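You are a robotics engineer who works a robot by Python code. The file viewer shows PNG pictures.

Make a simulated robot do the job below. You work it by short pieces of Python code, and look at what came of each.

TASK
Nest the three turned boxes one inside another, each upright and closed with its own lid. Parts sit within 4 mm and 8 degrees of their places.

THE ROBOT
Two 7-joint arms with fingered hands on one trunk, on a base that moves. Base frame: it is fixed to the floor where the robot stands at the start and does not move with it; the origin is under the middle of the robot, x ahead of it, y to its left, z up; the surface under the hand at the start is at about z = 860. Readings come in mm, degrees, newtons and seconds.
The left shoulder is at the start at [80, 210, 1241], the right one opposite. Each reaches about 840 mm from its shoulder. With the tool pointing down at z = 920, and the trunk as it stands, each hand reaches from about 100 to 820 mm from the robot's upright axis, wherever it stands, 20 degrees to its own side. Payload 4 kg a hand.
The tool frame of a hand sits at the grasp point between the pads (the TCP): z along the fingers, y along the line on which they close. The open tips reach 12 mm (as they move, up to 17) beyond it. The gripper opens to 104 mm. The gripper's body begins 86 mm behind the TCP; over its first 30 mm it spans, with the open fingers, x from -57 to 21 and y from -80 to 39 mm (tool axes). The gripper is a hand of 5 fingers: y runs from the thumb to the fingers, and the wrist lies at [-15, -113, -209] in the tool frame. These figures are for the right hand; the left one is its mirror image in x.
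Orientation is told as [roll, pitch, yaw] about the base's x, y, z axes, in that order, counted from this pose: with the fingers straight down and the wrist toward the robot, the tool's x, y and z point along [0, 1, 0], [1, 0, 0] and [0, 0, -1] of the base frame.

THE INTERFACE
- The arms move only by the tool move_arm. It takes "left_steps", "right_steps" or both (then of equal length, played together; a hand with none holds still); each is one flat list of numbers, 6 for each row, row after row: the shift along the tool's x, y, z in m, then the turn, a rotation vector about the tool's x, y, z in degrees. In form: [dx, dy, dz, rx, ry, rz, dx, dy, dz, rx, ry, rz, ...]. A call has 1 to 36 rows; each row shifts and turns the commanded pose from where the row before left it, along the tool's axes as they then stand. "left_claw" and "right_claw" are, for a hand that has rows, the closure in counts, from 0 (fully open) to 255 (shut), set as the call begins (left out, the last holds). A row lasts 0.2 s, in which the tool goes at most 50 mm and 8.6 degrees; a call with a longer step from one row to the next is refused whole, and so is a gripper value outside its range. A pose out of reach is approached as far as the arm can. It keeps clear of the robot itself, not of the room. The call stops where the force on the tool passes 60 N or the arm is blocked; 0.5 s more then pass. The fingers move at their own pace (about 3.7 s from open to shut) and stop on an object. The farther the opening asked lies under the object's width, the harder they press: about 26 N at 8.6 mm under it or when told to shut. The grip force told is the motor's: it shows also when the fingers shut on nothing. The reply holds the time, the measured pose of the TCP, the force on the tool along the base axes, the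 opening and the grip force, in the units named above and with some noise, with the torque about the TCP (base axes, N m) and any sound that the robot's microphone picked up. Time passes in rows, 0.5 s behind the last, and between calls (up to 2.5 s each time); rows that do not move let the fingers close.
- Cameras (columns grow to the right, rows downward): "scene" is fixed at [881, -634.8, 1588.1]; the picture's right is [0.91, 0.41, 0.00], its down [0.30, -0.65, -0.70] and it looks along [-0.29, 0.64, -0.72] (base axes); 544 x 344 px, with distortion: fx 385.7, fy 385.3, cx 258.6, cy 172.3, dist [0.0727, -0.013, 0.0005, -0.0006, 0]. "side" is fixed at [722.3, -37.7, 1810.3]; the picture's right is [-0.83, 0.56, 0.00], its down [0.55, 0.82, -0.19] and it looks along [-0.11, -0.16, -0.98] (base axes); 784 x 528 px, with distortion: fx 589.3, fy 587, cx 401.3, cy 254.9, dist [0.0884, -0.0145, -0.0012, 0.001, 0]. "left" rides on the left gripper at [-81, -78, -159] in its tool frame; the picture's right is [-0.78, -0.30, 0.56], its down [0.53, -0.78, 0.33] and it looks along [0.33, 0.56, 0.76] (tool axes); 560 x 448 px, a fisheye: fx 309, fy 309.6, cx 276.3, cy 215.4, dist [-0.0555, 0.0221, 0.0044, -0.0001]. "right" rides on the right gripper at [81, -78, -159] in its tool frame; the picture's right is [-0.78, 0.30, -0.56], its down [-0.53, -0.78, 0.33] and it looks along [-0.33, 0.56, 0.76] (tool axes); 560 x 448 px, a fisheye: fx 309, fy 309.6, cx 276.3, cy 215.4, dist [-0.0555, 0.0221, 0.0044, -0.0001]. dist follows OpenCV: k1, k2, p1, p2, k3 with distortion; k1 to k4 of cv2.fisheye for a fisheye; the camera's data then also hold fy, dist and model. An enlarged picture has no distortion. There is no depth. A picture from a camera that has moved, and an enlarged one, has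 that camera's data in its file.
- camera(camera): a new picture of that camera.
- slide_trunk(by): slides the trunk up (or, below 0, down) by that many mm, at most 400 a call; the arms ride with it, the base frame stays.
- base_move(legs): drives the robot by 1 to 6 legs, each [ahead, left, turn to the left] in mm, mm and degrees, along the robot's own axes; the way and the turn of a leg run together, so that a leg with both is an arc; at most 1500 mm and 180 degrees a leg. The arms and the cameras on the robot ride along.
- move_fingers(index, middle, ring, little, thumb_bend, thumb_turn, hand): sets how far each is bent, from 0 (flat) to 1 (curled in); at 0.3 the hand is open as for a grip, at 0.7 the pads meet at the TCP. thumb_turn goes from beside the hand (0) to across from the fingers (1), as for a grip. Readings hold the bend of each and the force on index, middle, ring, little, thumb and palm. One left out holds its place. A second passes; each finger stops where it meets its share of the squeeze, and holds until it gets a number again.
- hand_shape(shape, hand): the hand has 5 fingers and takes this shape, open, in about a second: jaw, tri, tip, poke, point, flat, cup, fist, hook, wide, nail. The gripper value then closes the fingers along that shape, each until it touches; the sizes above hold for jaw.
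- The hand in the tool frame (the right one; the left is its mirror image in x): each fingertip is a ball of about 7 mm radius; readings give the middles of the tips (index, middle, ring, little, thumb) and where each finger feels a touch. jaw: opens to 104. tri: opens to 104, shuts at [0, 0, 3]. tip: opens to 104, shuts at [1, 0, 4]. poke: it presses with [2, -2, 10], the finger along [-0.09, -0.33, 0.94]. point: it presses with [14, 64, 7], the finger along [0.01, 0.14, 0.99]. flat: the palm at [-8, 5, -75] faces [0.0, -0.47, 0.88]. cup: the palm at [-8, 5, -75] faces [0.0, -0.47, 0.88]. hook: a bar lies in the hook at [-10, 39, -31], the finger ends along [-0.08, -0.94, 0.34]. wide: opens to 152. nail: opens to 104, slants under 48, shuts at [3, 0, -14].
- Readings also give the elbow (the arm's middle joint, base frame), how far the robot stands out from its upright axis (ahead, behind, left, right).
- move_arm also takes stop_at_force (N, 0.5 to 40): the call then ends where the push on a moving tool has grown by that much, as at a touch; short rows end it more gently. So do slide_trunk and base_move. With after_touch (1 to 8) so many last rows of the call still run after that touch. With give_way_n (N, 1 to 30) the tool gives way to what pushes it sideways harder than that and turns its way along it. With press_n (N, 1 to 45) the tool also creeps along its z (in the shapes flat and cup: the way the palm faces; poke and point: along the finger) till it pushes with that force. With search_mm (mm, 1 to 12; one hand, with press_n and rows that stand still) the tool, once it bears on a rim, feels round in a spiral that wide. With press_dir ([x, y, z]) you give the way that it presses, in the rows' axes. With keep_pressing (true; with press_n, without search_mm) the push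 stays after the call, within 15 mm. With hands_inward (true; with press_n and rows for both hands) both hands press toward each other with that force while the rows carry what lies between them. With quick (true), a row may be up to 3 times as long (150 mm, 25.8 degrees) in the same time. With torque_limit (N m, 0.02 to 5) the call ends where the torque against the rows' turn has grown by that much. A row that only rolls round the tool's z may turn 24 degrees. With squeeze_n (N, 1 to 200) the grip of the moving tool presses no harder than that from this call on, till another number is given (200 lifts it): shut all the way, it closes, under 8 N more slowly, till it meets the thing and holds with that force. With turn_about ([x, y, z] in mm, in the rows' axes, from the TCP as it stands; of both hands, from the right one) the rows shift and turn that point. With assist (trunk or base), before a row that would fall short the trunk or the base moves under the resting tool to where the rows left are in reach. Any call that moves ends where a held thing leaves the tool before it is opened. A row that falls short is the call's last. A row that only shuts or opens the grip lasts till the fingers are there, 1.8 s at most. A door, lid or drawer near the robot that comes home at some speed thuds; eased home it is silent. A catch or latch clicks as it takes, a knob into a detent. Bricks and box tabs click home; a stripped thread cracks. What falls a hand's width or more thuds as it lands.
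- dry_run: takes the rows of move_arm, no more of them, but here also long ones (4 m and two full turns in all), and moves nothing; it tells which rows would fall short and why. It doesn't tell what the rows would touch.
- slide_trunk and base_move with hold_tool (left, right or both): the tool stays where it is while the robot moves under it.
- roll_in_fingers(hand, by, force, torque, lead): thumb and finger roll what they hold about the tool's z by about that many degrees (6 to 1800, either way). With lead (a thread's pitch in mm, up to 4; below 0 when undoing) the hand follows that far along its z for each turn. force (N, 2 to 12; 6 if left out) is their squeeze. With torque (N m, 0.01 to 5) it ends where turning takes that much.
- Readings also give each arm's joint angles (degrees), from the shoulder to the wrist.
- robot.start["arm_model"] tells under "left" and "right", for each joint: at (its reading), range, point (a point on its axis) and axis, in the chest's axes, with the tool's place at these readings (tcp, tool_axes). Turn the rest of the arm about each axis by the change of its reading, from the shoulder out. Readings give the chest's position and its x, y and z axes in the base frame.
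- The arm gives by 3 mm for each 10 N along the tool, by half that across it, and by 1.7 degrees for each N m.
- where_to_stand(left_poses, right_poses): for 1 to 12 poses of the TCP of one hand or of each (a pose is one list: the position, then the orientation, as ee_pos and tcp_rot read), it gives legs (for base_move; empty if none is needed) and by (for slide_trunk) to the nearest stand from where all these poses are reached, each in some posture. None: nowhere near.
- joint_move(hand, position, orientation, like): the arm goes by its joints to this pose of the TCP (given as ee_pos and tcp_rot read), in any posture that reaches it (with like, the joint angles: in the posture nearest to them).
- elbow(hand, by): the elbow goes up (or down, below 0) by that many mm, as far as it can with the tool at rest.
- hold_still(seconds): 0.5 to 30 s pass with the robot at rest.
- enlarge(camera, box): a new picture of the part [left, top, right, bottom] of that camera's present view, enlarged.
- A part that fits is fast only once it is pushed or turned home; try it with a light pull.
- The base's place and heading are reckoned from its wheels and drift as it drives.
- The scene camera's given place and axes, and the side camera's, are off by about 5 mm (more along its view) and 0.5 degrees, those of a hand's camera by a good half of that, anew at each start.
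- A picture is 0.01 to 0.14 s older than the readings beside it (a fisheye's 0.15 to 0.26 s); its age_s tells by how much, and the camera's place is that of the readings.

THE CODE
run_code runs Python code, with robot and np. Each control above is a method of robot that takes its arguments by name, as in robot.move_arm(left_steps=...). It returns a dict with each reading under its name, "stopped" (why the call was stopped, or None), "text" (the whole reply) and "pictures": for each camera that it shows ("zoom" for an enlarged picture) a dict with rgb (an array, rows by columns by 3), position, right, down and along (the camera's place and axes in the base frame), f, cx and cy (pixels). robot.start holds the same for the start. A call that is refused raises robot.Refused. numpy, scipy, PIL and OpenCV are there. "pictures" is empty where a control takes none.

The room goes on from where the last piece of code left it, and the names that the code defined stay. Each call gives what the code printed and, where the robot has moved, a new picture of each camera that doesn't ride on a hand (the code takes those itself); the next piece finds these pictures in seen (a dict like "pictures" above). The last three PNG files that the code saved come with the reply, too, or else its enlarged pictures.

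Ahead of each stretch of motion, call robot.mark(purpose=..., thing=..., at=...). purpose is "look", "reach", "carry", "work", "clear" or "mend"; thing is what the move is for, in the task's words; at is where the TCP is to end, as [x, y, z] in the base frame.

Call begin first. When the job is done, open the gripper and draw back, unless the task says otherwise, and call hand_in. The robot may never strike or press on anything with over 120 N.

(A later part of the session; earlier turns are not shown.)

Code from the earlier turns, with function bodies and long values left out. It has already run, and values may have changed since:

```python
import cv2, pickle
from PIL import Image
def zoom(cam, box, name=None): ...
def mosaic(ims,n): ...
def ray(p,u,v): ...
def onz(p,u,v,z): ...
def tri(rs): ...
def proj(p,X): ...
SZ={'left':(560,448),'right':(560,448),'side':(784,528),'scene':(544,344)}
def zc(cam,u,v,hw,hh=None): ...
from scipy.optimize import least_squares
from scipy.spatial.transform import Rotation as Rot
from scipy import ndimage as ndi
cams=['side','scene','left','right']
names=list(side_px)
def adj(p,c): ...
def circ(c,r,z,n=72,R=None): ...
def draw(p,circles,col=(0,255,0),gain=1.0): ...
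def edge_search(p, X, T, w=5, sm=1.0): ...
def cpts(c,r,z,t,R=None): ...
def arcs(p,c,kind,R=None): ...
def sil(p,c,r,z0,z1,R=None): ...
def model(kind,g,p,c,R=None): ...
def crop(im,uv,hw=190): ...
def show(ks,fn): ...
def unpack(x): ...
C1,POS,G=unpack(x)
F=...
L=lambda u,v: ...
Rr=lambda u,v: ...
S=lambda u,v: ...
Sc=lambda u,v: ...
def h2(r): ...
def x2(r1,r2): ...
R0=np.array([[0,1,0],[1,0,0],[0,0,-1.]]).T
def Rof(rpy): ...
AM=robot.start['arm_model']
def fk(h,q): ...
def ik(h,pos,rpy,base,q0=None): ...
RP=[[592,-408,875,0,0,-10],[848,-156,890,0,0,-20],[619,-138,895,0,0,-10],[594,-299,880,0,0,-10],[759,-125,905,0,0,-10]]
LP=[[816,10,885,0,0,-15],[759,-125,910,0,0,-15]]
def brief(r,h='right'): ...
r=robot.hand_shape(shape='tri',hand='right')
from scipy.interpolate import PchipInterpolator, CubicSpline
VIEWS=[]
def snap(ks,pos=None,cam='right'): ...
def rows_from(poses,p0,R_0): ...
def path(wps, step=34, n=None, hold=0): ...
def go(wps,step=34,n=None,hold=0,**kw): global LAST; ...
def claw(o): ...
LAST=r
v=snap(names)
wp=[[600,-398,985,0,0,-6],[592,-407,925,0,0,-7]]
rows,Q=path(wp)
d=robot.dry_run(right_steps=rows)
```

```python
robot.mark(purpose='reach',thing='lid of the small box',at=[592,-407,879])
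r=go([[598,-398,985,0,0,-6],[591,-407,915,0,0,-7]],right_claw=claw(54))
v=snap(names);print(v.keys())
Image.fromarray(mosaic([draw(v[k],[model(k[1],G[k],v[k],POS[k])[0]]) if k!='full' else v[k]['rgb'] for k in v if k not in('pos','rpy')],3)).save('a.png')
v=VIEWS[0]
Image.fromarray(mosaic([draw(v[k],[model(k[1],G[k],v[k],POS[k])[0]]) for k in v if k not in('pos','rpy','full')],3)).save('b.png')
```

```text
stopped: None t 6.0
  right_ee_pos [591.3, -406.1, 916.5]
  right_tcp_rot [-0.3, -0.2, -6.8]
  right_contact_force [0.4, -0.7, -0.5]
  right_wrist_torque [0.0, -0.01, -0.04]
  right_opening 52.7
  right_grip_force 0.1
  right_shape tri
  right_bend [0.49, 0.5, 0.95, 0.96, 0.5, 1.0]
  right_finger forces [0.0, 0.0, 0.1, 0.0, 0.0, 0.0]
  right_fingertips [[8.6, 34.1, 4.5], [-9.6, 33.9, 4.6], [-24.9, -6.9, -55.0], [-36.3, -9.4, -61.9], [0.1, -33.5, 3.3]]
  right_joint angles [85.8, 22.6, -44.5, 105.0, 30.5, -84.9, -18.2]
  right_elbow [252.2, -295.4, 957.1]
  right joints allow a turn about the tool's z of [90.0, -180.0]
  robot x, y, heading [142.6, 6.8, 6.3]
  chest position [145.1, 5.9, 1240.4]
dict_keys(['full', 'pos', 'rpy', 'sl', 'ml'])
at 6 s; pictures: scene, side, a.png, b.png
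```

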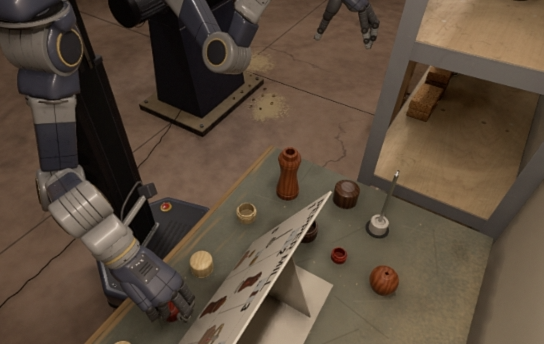

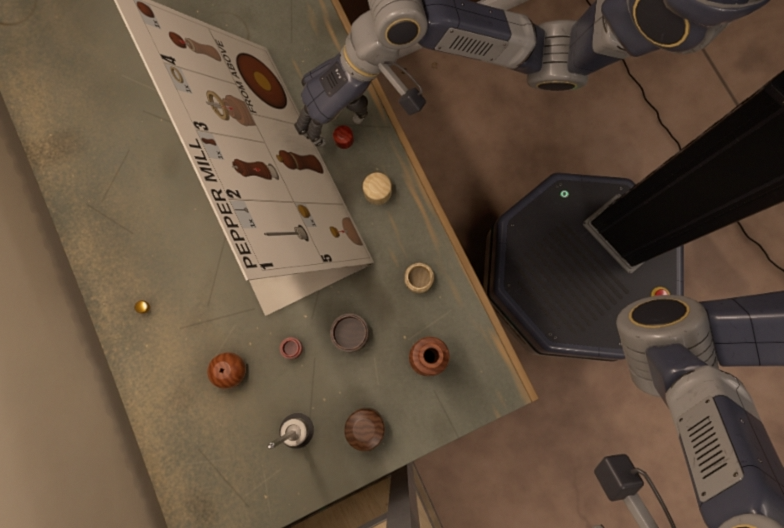

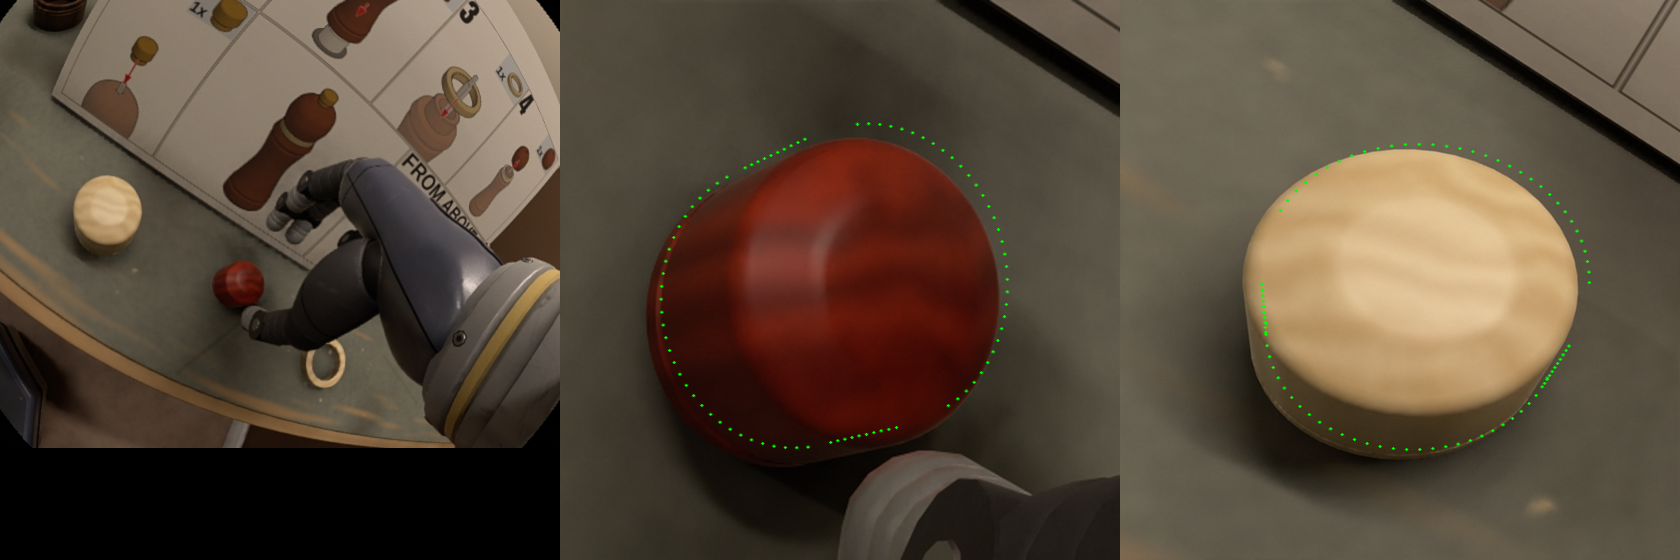

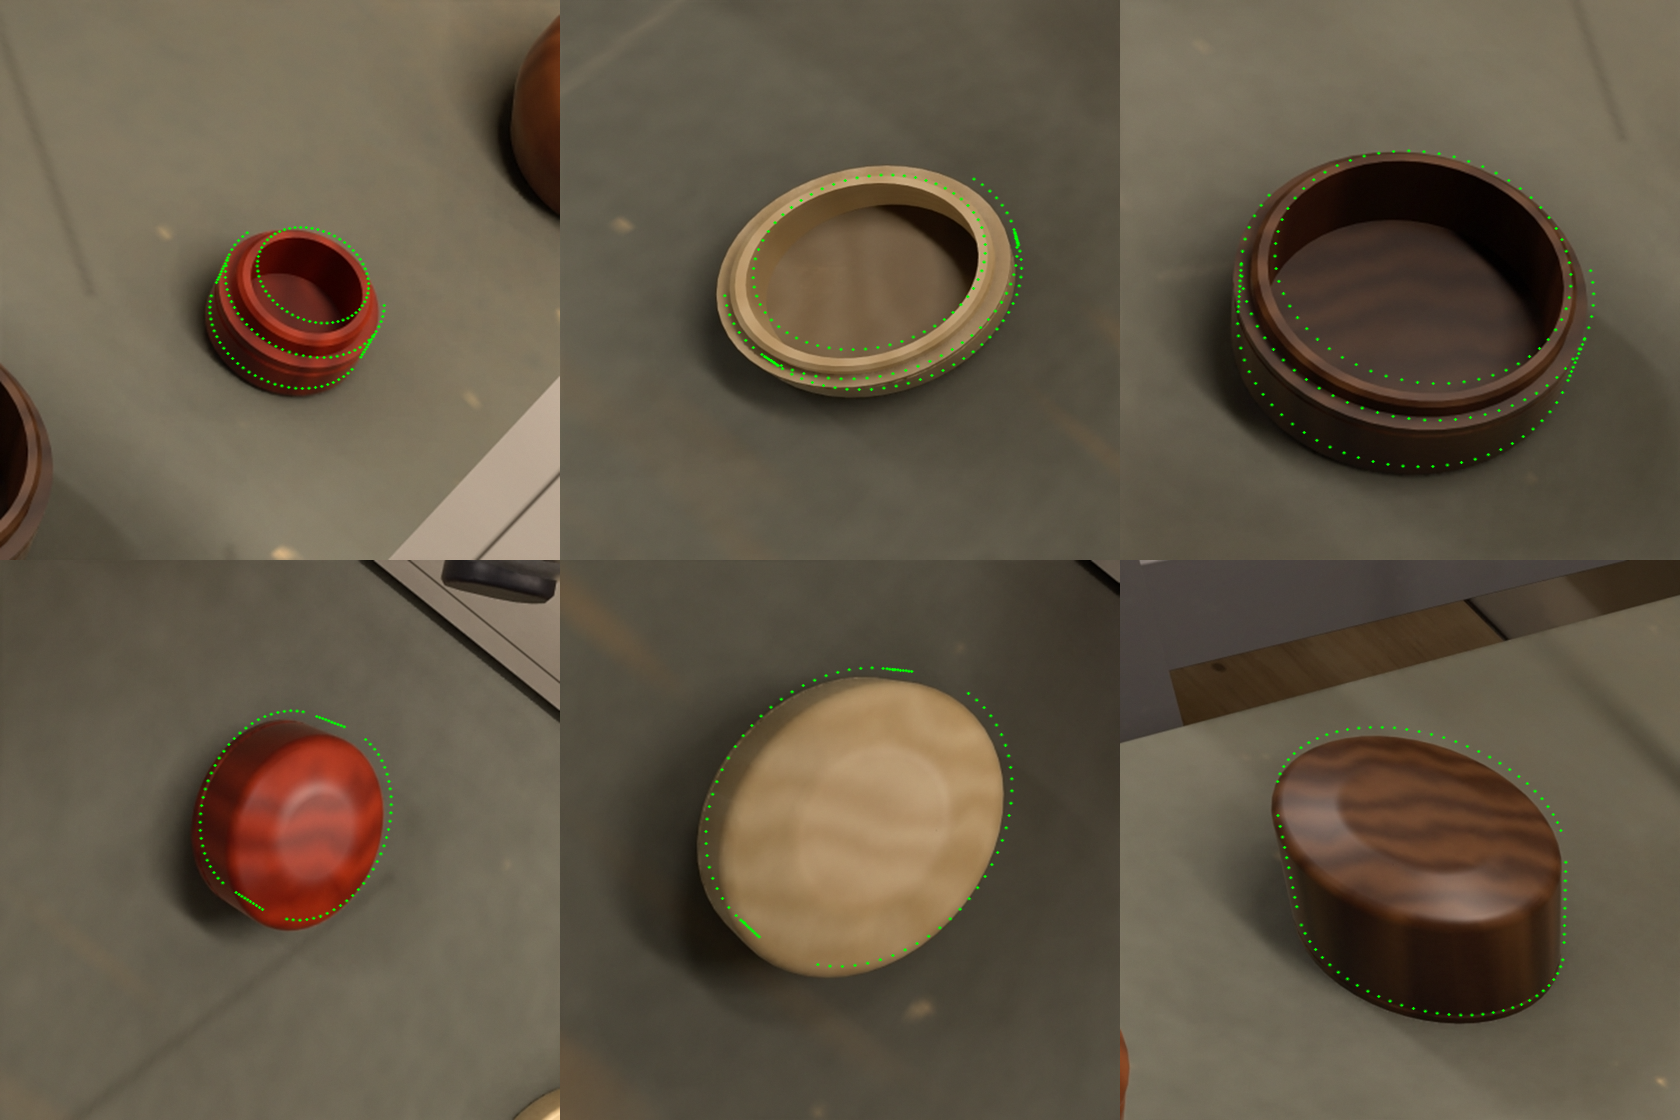

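```python
def fit(p,k,c0,free='xyz',ws=(25,12,6,3,3),tilt=False,mask=None,mod=None):
    mod=mod or (lambda p,c,R:model(k[1],G[k],p,c,R))
    c0=np.array(c0,float);idx=['xyz'.index(a) for a in free];x=np.r_[c0[idx],[0,0] if tilt else []]
    def up(x):
        c=c0.copy();c[idx]=x[:len(idx)]
        return c,(Rot.from_rotvec(np.radians([x[-2],x[-1],0])).as_matrix() if tilt else None)
    for j,w in enumerate(ws):
        c,R=up(x);X,T=mod(p,c,R);e,n,st=edge_search(p,X,T,w,sm=1.2);wt=np.clip(st/5,0,1)
        if mask is not None: wt=wt*mask(proj(p,X))
        xx=x.copy()
        def f(x):
            c,R=up(x);return np.r_[((proj(p,mod(p,c,R)[0])-e)*n).sum(1)*wt,(x-xx)*(0.5 if j<2 else 0.01)]
        s=least_squares(f,x,loss='cauchy',f_scale=max(.7,w/4));x=s.x
    c,R=up(x)
    return c,(x[-2:] if tilt else None),np.median(abs(s.fun)),draw(p,[mod(p,c,R)[0]],gain=1.6)
ims=[]
for v in VIEWS:
    for k in names:
        if k in v:
            c,_,e,im=fit(v[k],k,POS[k],'xy');c2,_,e2,im=fit(v[k],k,c,'xyz',ws=(4,3,3));print(k,c,c-POS[k],round(e,2),c2,round(e2,2))
            if v is VIEWS[-1]: ims.append(im)
def tips(r=None):
    r=r or LAST;return np.array(r['right_fingertips'])@Rof(r['right_tcp_rot']).T+r['right_ee_pos']
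def ball(p,c,rad=7):
    d=c-p['position'];d/=np.linalg.norm(d);a=np.cross(d,[0,0,1.]);a/=np.linalg.norm(a);b=np.cross(d,a);t=np.linspace(0,6.28,36)[:,None]
    return c+rad*(np.cos(t)*a+np.sin(t)*b)
T_=tips();f=VIEWS[-1]['full'];m=proj(f,T_[[0,4]]).mean(0);p=zc('right',m[0],m[1],75)
ims.append(draw(p,[ball(p,T_[i]) for i in(0,1,4)],gain=1.5))
for cam in('side','scene'):
    m=proj(F[cam],T_[[0,4]]).mean(0);p=adj(zc(cam,m[0],m[1],50,34),C1[cams.index(cam)]);ims.append(draw(p,[ball(p,T_[i]) for i in(0,1,4)],gain=1.5))
Image.fromarray(mosaic(ims,3)).save('a.png')
```

```text
sb [ 845.37 -156.25  859.38] [-3.01 -0.55  0.  ] 0.25 [ 846.59 -155.96  857.34] 0.24
mb [ 617.63 -138.05  859.38] [-1.86 -0.17  0.  ] 0.25 [ 617.7  -137.82  857.85] 0.23
lb [ 756.67 -125.09  859.38] [-2.38 -0.42  0.  ] 0.27 [ 757.39 -124.66  857.31] 0.25
sl [ 590.08 -406.84  859.38] [-2.11  0.81  0.  ] 0.25 [ 590.08 -407.24  858.48] 0.24
ml [ 592.25 -299.17  859.38] [-1.92  0.31  0.  ] 0.49 [ 592.26 -299.43  857.94] 0.24
ll [813.09   8.09 859.38] [-2.93 -1.39  0.  ] 0.54 [814.42   9.32 857.02] 0.25
sl [ 589.72 -406.71  859.38] [-2.48  0.95  0.  ] 0.5 [ 589.31 -406.08  861.03] 0.26
ml [ 591.97 -298.2   859.38] [-2.2   1.29  0.  ] 0.71 [ 591.67 -298.35  860.36] 0.25
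at 6 s; pictures: none, as the robot has not moved
```

View /workdir/runs/start0/a.png

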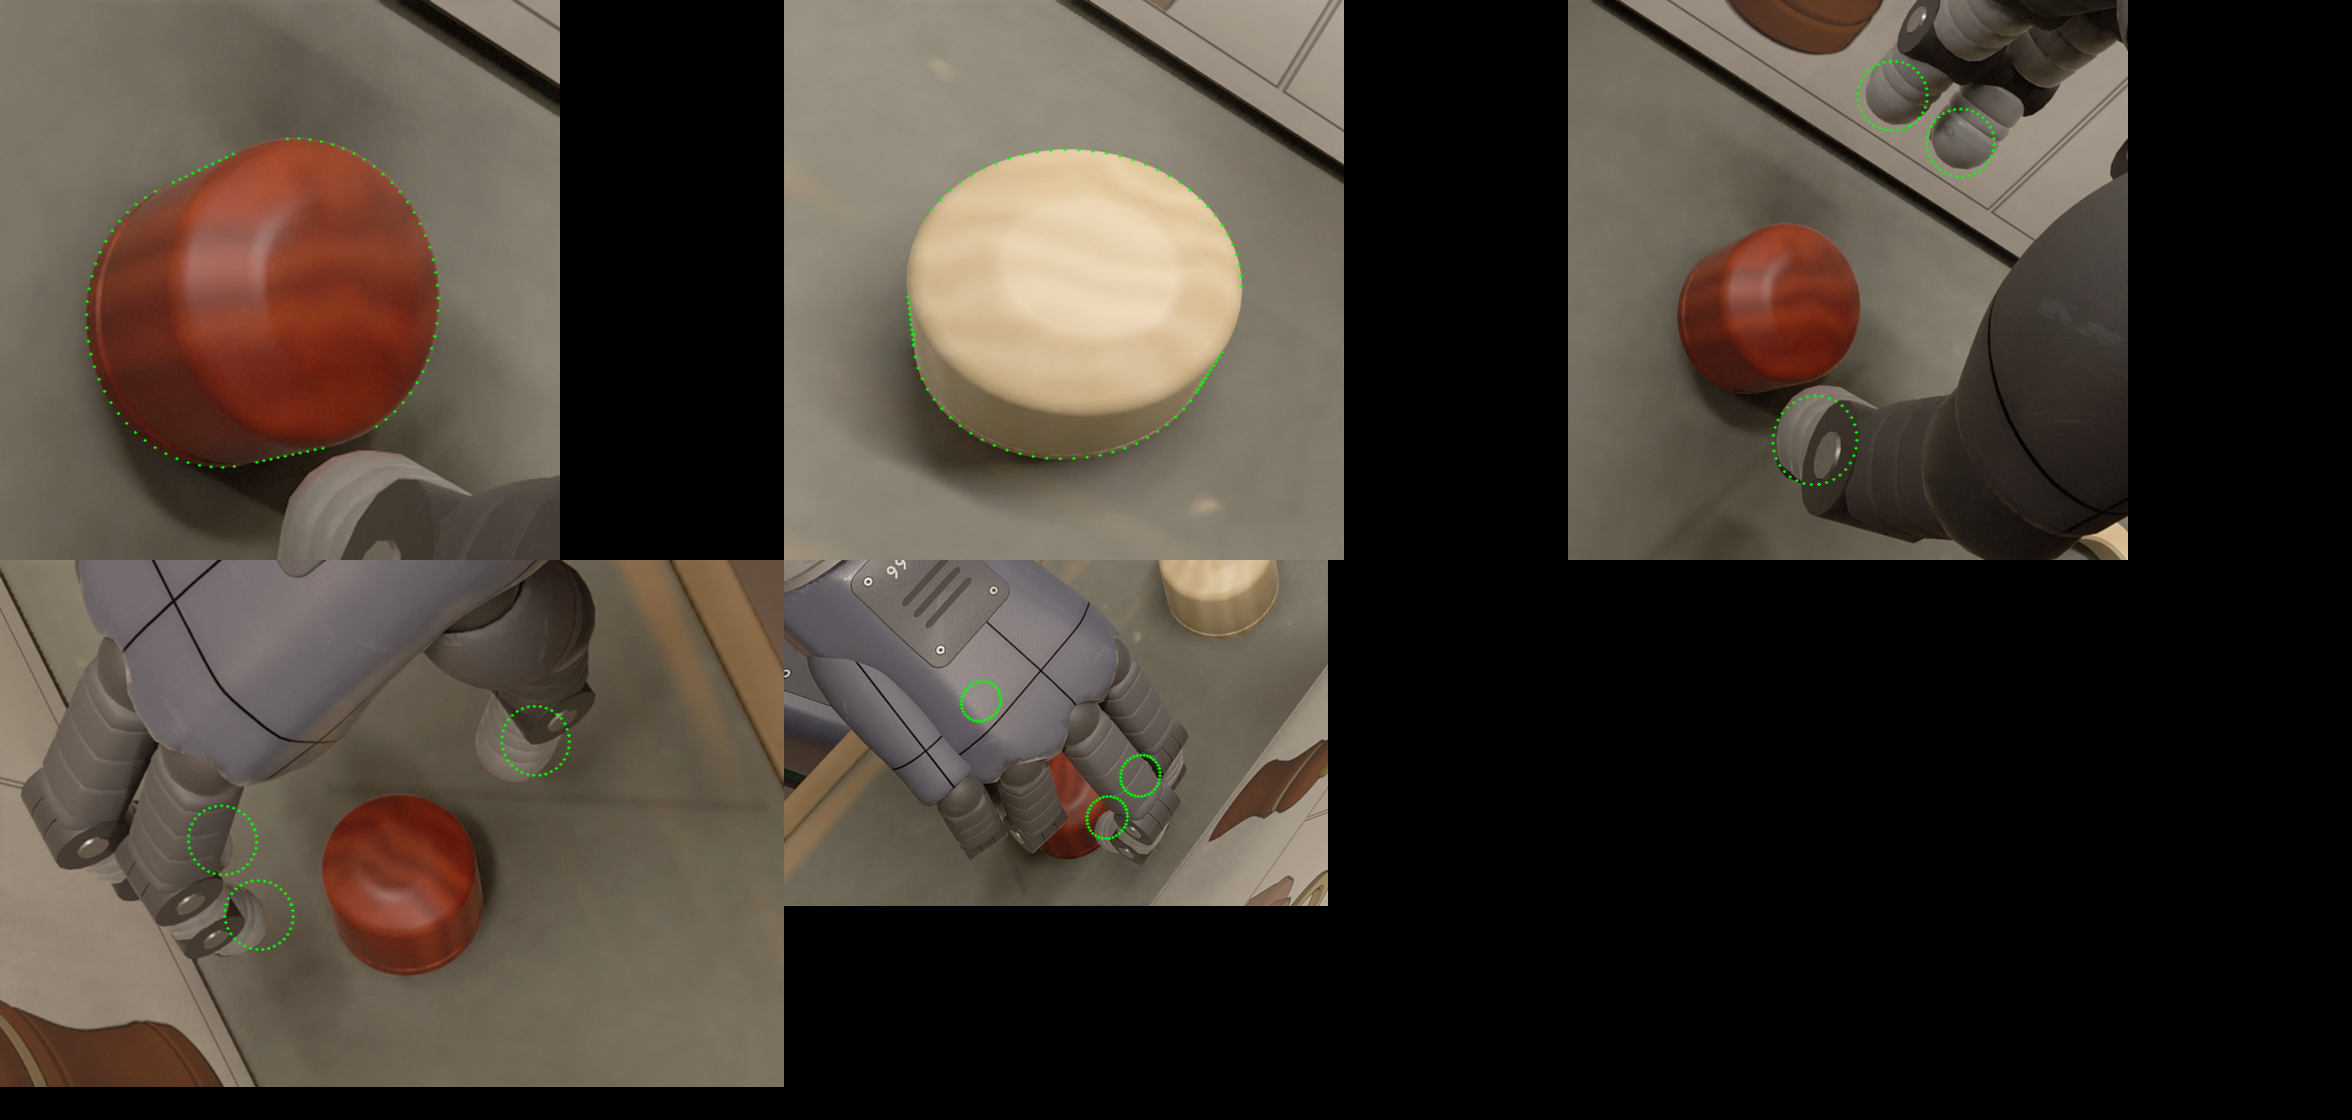

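```python
robot.mark(purpose='reach',thing='lid of the small box',at=[588.5,-405.5,880.5])
r=go([[588.5,-405.6,880.3,0,0,-7]],n=4)
v=snap(['sl']);c,_,e,im0=fit(v['sl'],'sl',[589.3,-406,861],'xyz',ws=(12,6,3,3))
def intool(c,v): return Rof(v['rpy']).T@(c-v['pos'])
print(c,e,intool(c,v))
Image.fromarray(mosaic([v['full']['rgb'],im0],2)).save('a.png')
```

```text
stopped: None t 7.2
  right_ee_pos [586.7, -405.9, 878.5]
  right_tcp_rot [0.2, 0.3, -7.3]
  right_contact_force [-0.3, 0.2, 0.0]
  right_wrist_torque [-0.04, 0.0, -0.01]
  right_opening 52.7
  right_grip_force 0.1
  right_shape tri
  right_bend [0.49, 0.5, 0.95, 0.96, 0.5, 1.0]
  right_finger forces [0.0, 0.0, 0.0, 0.0, 0.0, 0.1]
  right_fingertips [[8.6, 34.1, 4.5], [-9.6, 33.9, 4.6], [-24.9, -6.9, -55.0], [-36.3, -9.4, -61.9], [0.1, -33.5, 3.3]]
  right_joint angles [87.4, 17.4, -44.7, 102.1, 28.4, -80.2, -22.8]
  right_elbow [244.6, -267.9, 949.4]
  right joints allow a turn about the tool's z of [100.0, -180.0]
  robot x, y, heading [142.6, 6.8, 6.3]
  chest position [145.1, 6.0, 1240.4]
[ 589.63 -407.44  859.09] 0.26690100124786154 [-1.22  3.2  19.39]
at 7 s; pictures: scene, side, a.png
```

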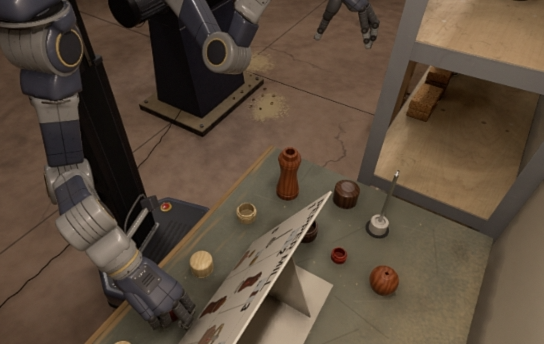

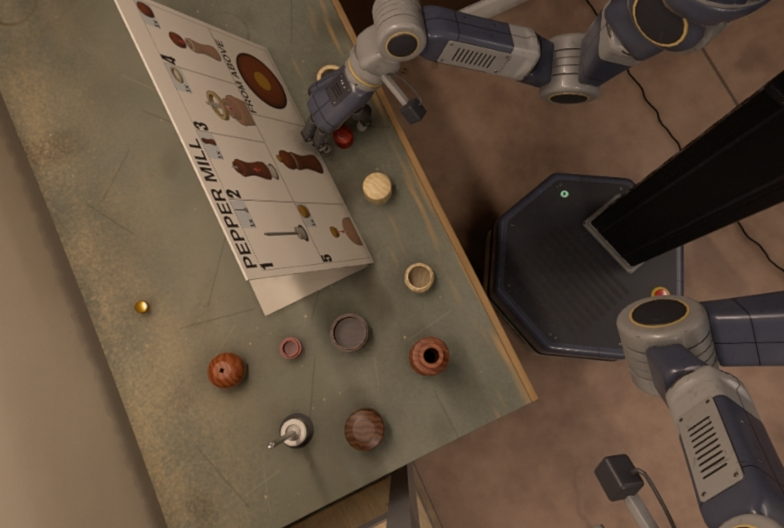

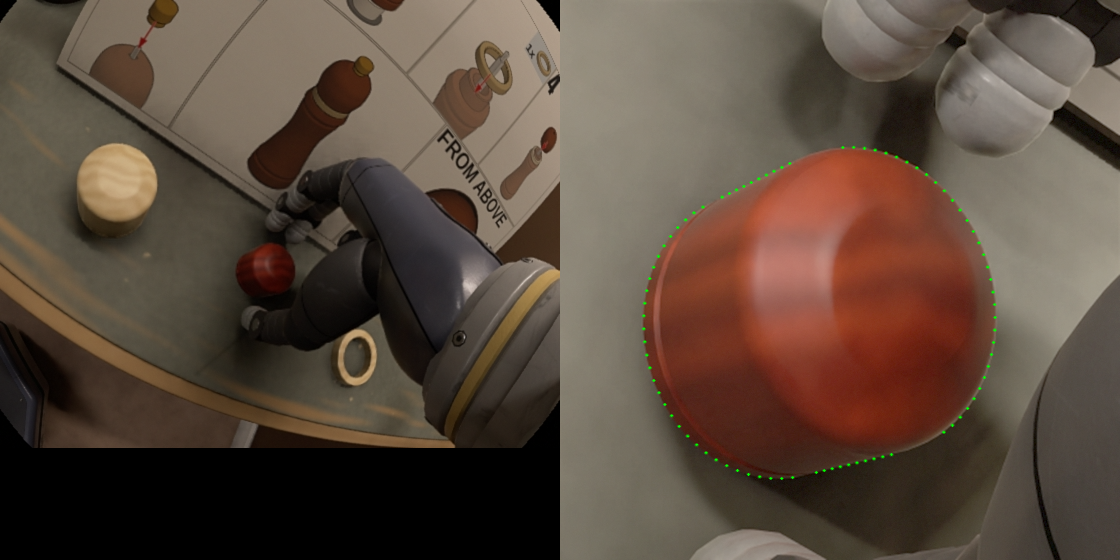

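```python
def rel(rows,**kw):
    global LAST
    fl=[]
    for q in rows:
        q=list(q)+[0]*(6-len(q));fl+=[q[0]/1000,q[1]/1000,q[2]/1000,q[3],q[4],q[5]]
    LAST=robot.move_arm(right_steps=[float(a) for a in fl],**kw);brief(LAST);return LAST
r=rel([[-0.9,2.8,0]]+[[0,0,0]]*5,right_claw=255)
v=snap(['sl']);c,t,e,im0=fit(v['sl'],'sl',v['pos']+Rof(v['rpy'])@[-.3,.4,19.4],'xyz',ws=(20,12,6,3,3),tilt=True)
print(c,t,e,intool(c,v))
Image.fromarray(mosaic([v['full']['rgb'],im0],2)).save('a.png')
```

```text
stopped: None t 8.9
  right_ee_pos [591.2, -407.3, 880.0]
  right_tcp_rot [0.2, 0.3, -7.3]
  right_contact_force [0.6, -0.4, -0.1]
  right_mean force [0.08, 0.02, 0.03]
  right_wrist_torque [0.0, -0.01, -0.01]
  right_opening 23.4
  right_grip_force 14.6
  right_shape tri
  right_bend [0.62, 0.64, 0.96, 0.97, 0.57, 1.0]
  right_finger forces [4.7, 2.2, 0.1, 0.1, 6.8, 0.1]
  right_fingertips [[8.7, 16.9, 4.8], [-9.3, 14.9, 4.6], [-25.2, -5.8, -56.3], [-37.6, -7.7, -63.3], [-0.2, -25.4, 3.2]]
  right_touch [[8.3, 12.6, 4.1], [-5.3, 11.2, 3.5], None, None, [1.0, -19.6, 3.1]]
  right_joint angles [86.8, 18.0, -44.7, 101.5, 28.5, -79.9, -22.3]
  right_elbow [243.9, -272.2, 953.1]
  right joints allow a turn about the tool's z of [100.0, -180.0]
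  robot x, y, heading [142.6, 6.8, 6.3]
  chest position [145.0, 6.1, 1240.4]
[ 587.61 -404.26  864.3 ] [1.94 1.75] 0.31377796563088545 [ 2.5  -3.87 15.73]
at 9 s; pictures: scene, side, a.png
```

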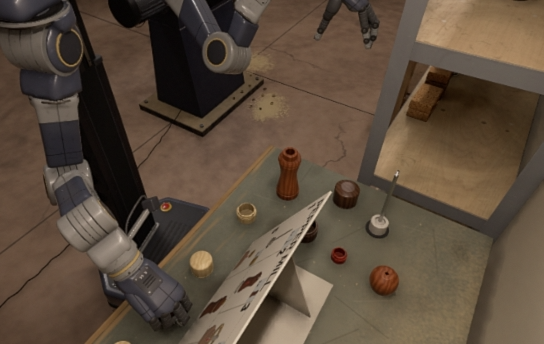

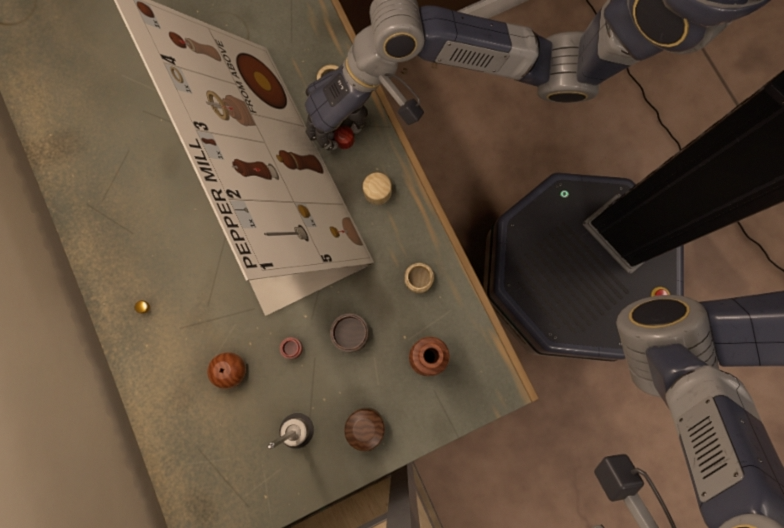

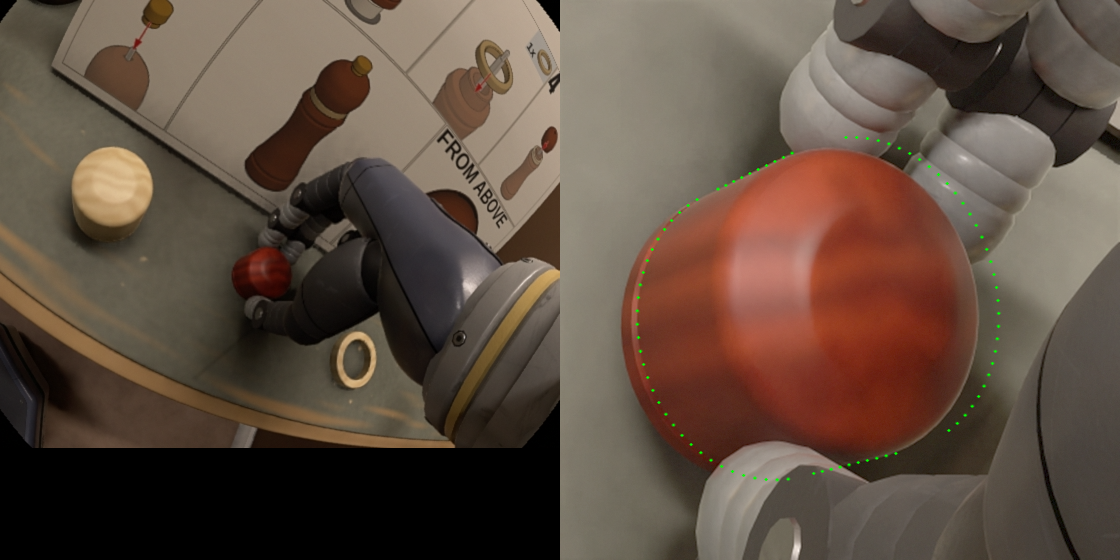

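```python
def coarse(p,X,T,rng=60):
    if '_g' not in p: p['_g']=ndi.gaussian_filter(np.sqrt(p['rgb'].astype(float)+4)*16,(1.2,1.2,0))
    g=p['_g'];gx=ndi.gaussian_filter1d(g,1,axis=1,order=1);gy=ndi.gaussian_filter1d(g,1,axis=0,order=1)
    uv=proj(p,X); t=proj(p,X+T*0.2)-uv; t/=np.linalg.norm(t,axis=1)[:,None]; n=np.stack([t[:,1],-t[:,0]],1)
    s=np.arange(-rng,rng+1,2);D=np.stack(np.meshgrid(s,s),-1).reshape(-1,2);H,W=g.shape[:2]
    q=np.round(uv[None]+D[:,None]).astype(int);u=q[...,0].clip(0,W-1);v=q[...,1].clip(0,H-1)
    sc=np.minimum(np.linalg.norm(gx[v,u]*n[None,:,0:1]+gy[v,u]*n[None,:,1:2],axis=2),4).sum(1)
    return D[sc.argmax()]
def fit2(p,k,c0,free='xyz',tilt=False,mod=None,rng=60,mask=None):
    mod=mod or (lambda p,c,R:model(k[1],G[k],p,c,R));c0=np.array(c0,float)
    for rr in(rng,10):
        d=coarse(p,*mod(p,c0,None),rr);uv=proj(p,c0+[0,0,10])[0]+d;c0=onz(p,*uv,c0[2]+10)-[0,0,10]
    return fit(p,k,c0,free,ws=(8,6,4,3,3),tilt=tilt,mod=mod,mask=mask)
ims=[]
for fr,tl in(('xy',False),('xyz',False),('xyz',True)):
    c,t,e,im0=fit2(v['sl'],'sl',v['pos']+Rof(v['rpy'])@[2,-3,19.4],fr,tl);print(c,t,e,intool(c,v));ims.append(im0)
Image.fromarray(mosaic(ims,3)).save('a1.png')
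```

```text
[ 587.76 -404.46  860.62] None 0.253173904422485 [ 2.31 -3.67 19.4 ]
[ 587.89 -404.6   860.29] None 0.24415094637535711 [ 2.19 -3.53 19.74]
[ 587.86 -404.61  860.53] [-0.74 -0.44] 0.25243838049002 [ 2.18 -3.55 19.5 ]
at 9 s; pictures: a1.png
```

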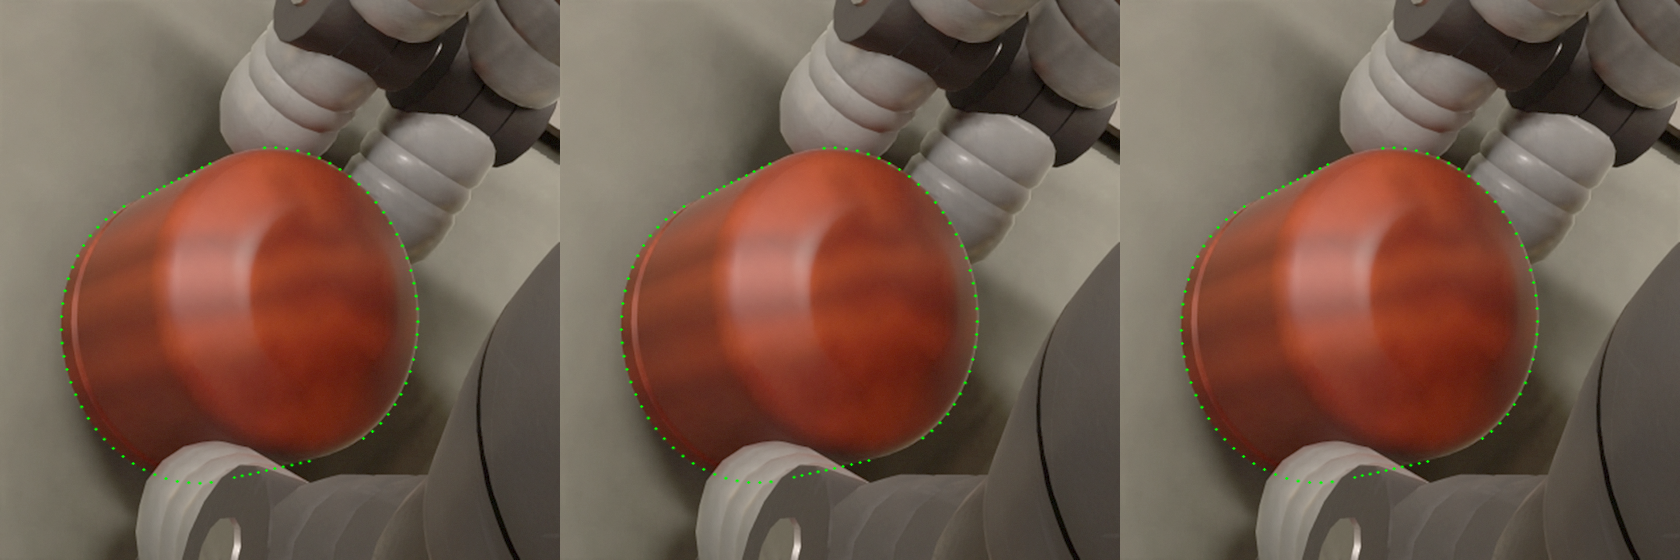

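```python
HELD=np.array([2.2,-3.5,19.6])
def tcp_for(c,yaw,held=None,rp=(0,0)):
    return list(np.array(c)-Rof([rp[0],rp[1],yaw])@(HELD if held is None else held))+[rp[0],rp[1],yaw]
for k in names: POS[k]=POS[k]+[-2.5,0.5,0.7]
end=tcp_for(POS['sb']+[0,0,21.2+18],-25);print(end)
wp=[[589,-400,925,0,0,-8],[592,-300,945,0,0,-13],[605,-180,945,0,0,-20],[670,-125,945,0,0,-25],[770,-126,942,0,0,-25],[835,-149,932,0,0,-25],end]
rows,Q=path(wp);print(Q);d=robot.dry_run(right_steps=rows);print(d['text'])
if 'every row' in d['text']:
    robot.mark(purpose='carry',thing='lid of the small box',at=[float(a) for a in tcp_for(POS['sb']+[0,0,21],-25)[:3]])
    r=go(wp)
    v=snap(['sl','sb','lb'],{'sl':np.array(r['right_ee_pos'])+Rof(r['right_tcp_rot'])@HELD})
    c,t,e,im0=fit2(v['sl'],'sl',v['pos']+Rof(v['rpy'])@HELD,'xyz',True);print(c,t,e,intool(c,v))
    c,t,e,im1=fit2(v['sb'],'sb',POS['sb'],'xyz');print(c,t,e,intool(c,v))
    Image.fromarray(mosaic([v['full']['rgb'],im0,im1],3)).save('a2.png')
```

```text
[np.float64(848.1221886548411), np.float64(-158.67477286333536), np.float64(918.8765412422257), 0, 0, -25]
[[ 590.57 -406.94  890.93    0.15    0.22   -7.37]
 [ 589.34 -403.65  914.83    0.03    0.05   -7.68]
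 [ 589.12 -391.82  930.76    0.      0.     -8.51]
 [ 589.88 -360.69  939.32    0.      0.    -10.04]
 [ 591.13 -321.37  944.17    0.      0.    -11.91]
 [ 592.65 -286.67  945.      0.      0.    -13.71]
 [ 594.87 -252.14  945.      0.      0.    -15.57]
 [ 598.26 -218.04  945.      0.      0.    -17.5 ]
 [ 603.21 -187.66  945.      0.      0.    -19.44]
 [ 615.3  -160.48  945.      0.      0.    -21.63]
 [ 642.66 -134.93  945.      0.      0.    -24.02]
 [ 672.96 -125.    945.      0.      0.    -25.  ]
 [ 704.34 -125.13  944.54    0.      0.    -25.  ]
 [ 738.33 -125.46  943.46    0.      0.    -25.  ]
 [ 771.32 -126.04  941.93    0.      0.    -25.  ]
 [ 803.81 -133.91  938.95    0.      0.    -25.  ]
 [ 831.86 -147.29  933.07    0.      0.    -25.  ]
 [ 844.53 -155.59  923.64    0.      0.    -25.  ]
 [ 848.12 -158.67  918.88    0.      0.    -25.  ]]
every row is in reach
right fingertips at the last pose, as now bent (base frame): [[866.0, -157.0, 913.0], [857.0, -173.0, 914.0], [830.0, -178.0, 974.0], [824.0, -189.0, 981.0], [824.0, -148.0, 915.0]]
stopped: None t 13.2
  right_ee_pos [848.5, -156.9, 919.5]
  right_tcp_rot [0.2, 0.1, -24.7]
  right_contact_force [-0.4, 1.0, -0.2]
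  right_wrist_torque [-0.04, -0.02, -0.01]
  right_opening 19.7
  right_grip_force 26.0
  right_shape tri
  right_bend [0.61, 0.65, 1.0, 1.0, 0.58, 1.0]
  right_finger forces [14.5, 10.6, 0.0, 0.0, 24.2, 0.0]
  right_fingertips [[7.7, 18.7, 4.0], [-9.2, 15.3, 3.1], [-25.3, -4.6, -65.7], [-36.3, -5.5, -69.5], [-1.3, -22.8, 3.0]]
  right_touch [[6.8, 14.2, 3.4], [-7.2, 10.8, 5.5], None, None, [0.1, -18.1, 2.3]]
  right_joint angles [18.8, 55.4, -44.8, 57.5, 8.1, -76.2, 50.4]
  right_elbow [472.7, -258.0, 1060.3]
  right joints allow a turn about the tool's z of [50.0, -90.0]
  robot x, y, heading [142.6, 6.8, 6.3]
  chest position [146.0, 7.1, 1241.0]
[ 849.31 -156.74  902.6 ] [-2.6  -0.22] 0.27532975615799754 [ 0.42  0.7  16.9 ]
[ 845.82 -157.33  859.2 ] None 0.3951373231018352 [-1.72 -2.15 60.3 ]
at 13 s; pictures: scene, side, a2.png
```

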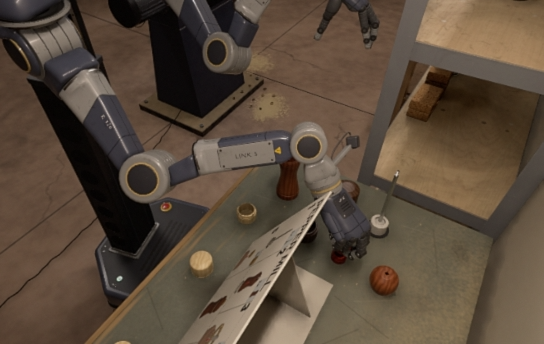

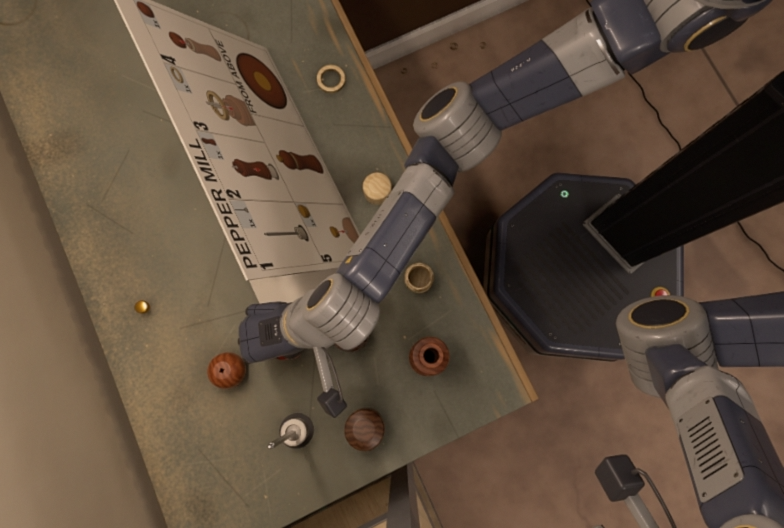

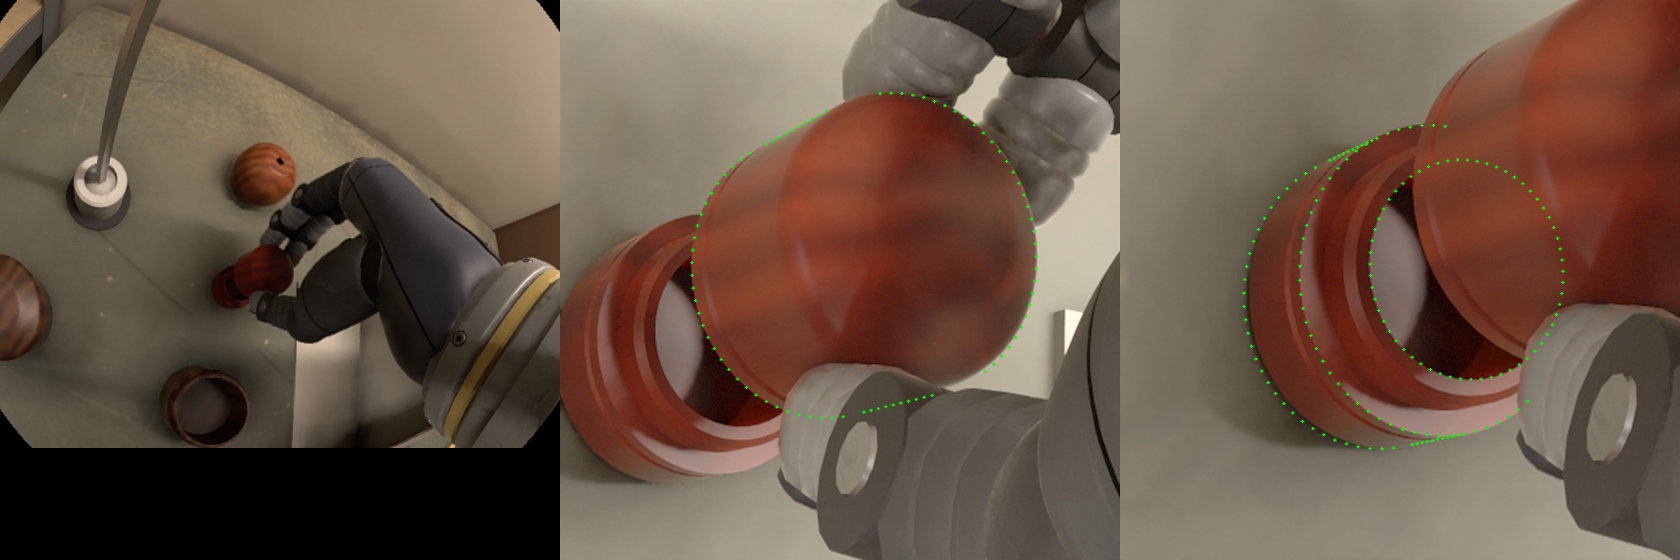

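```python
cl,tl,e,_=fit2(v['sl'],'sl',v['pos']+Rof(v['rpy'])@HELD,'xyz',True)
cb,_,e,_=fit2(v['sb'],'sb',POS['sb'],'xyz')
T_=tips();ims=[draw(v['sl'],[ball(v['sl'],T_[i]) for i in(0,1,4)],gain=1.5)]
ZS={}
for cam in('scene','side'):
    m=proj(F[cam],np.array([848.4,-155.7,893]))[0];p=adj(zc(cam,m[0],m[1],36,24),C1[cams.index(cam)]);ZS[cam]=p
    ims.append(cv2.resize(draw(p,[],gain=1.5),(840,540),interpolation=cv2.INTER_CUBIC))
Image.fromarray(mosaic(ims,2)).save('a3.png')
```

```text
at 13 s; pictures: a3.png
```

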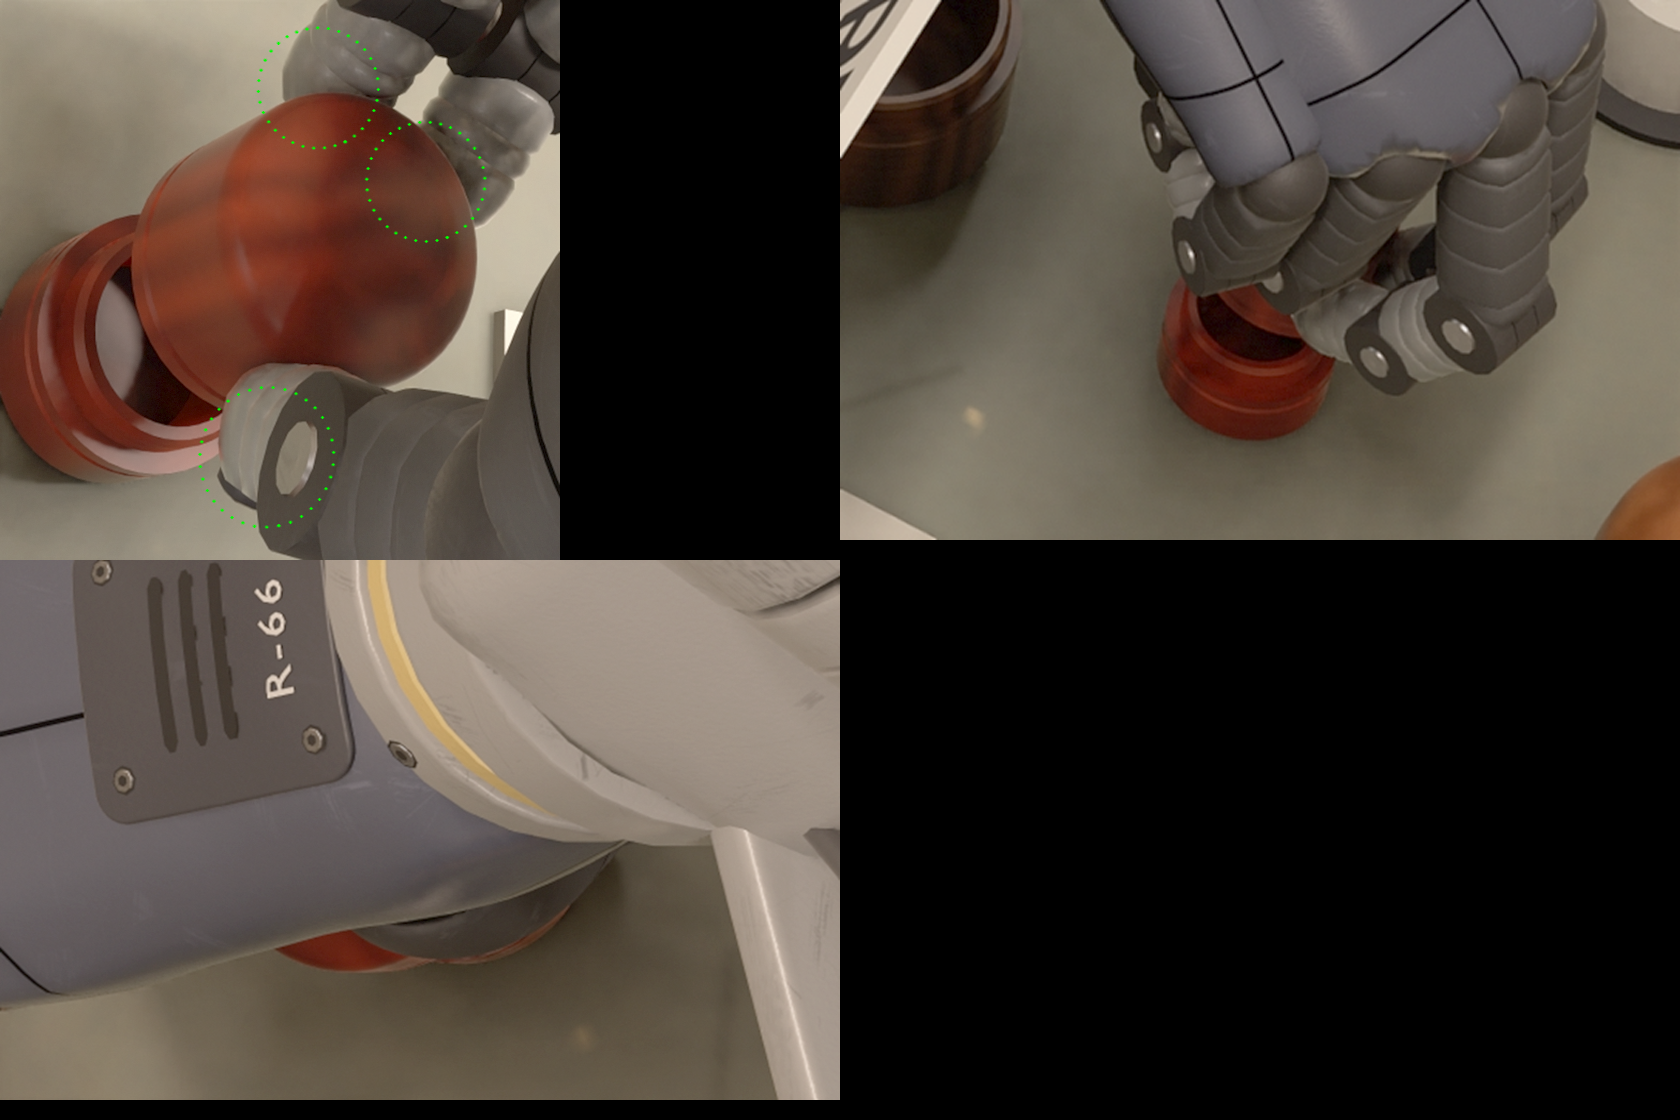

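```python
def hullmask(p,Xs,grow=4):
    M=np.zeros(p['rgb'].shape[:2],np.uint8)
    for X in Xs: cv2.fillConvexPoly(M,cv2.convexHull(np.round(proj(p,X)).astype(np.int32)),1)
    M=cv2.dilate(M,np.ones((2*grow+1,2*grow+1),np.uint8))
    return lambda uv:1.-M[np.round(uv[:,1]).astype(int).clip(0,M.shape[0]-1),np.round(uv[:,0]).astype(int).clip(0,M.shape[1]-1)]
def thumbX(p,v):
    t=tips()[4];R=Rof(v['rpy']);return np.vstack([ball(p,t+R@[0,2,0],8.5),ball(p,t+R@[0,-12,-18],11),ball(p,t+R@[0,-22,-50],14)])
def lidX(c,k): return np.vstack([circ(c,G[k]['R'],0),circ(c,G[k]['R'],G[k]['hs'])])
ims=[]
p=v['sl'];cl,tl,e,im=fit(p,'sl',cl,'xyz',ws=(8,5,3,3),tilt=True,mask=hullmask(p,[thumbX(p,v)]));print(cl,tl,e,intool(cl,v));ims.append(im)
p=v['sb'];mk=hullmask(p,[thumbX(p,v),lidX(cl,'sl')])
for fr,z in(('xyz',860),('xy',860)):
    cb,_,e,im=fit(p,'sb',[845.7,-157,z],fr,ws=(8,5,3,3),mask=mk);print(cb,e,intool(cb,v));ims.append(im)
c,_,e,im=fit2(v['lb'],'lb',POS['lb'],'xyz');print(c,e,c-POS['lb']);ims.append(im)
Image.fromarray(mosaic(ims,2)).save('a4.png')
```

```text
[ 849.32 -156.78  902.49] [-2.45 -0.08] 0.2504332835368998 [ 0.39  0.72 17.01]
[ 845.87 -157.42  858.98] 0.24226903531085714 [-1.79 -2.07 60.52]
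[ 845.71 -156.99  860.  ] 0.2362227406020666 [-1.45 -2.39 59.5 ]
[ 756.38 -126.13  860.  ] 0.25608905580009866 [-0.16 -1.96 -0.08]
at 13 s; pictures: a4.png
```

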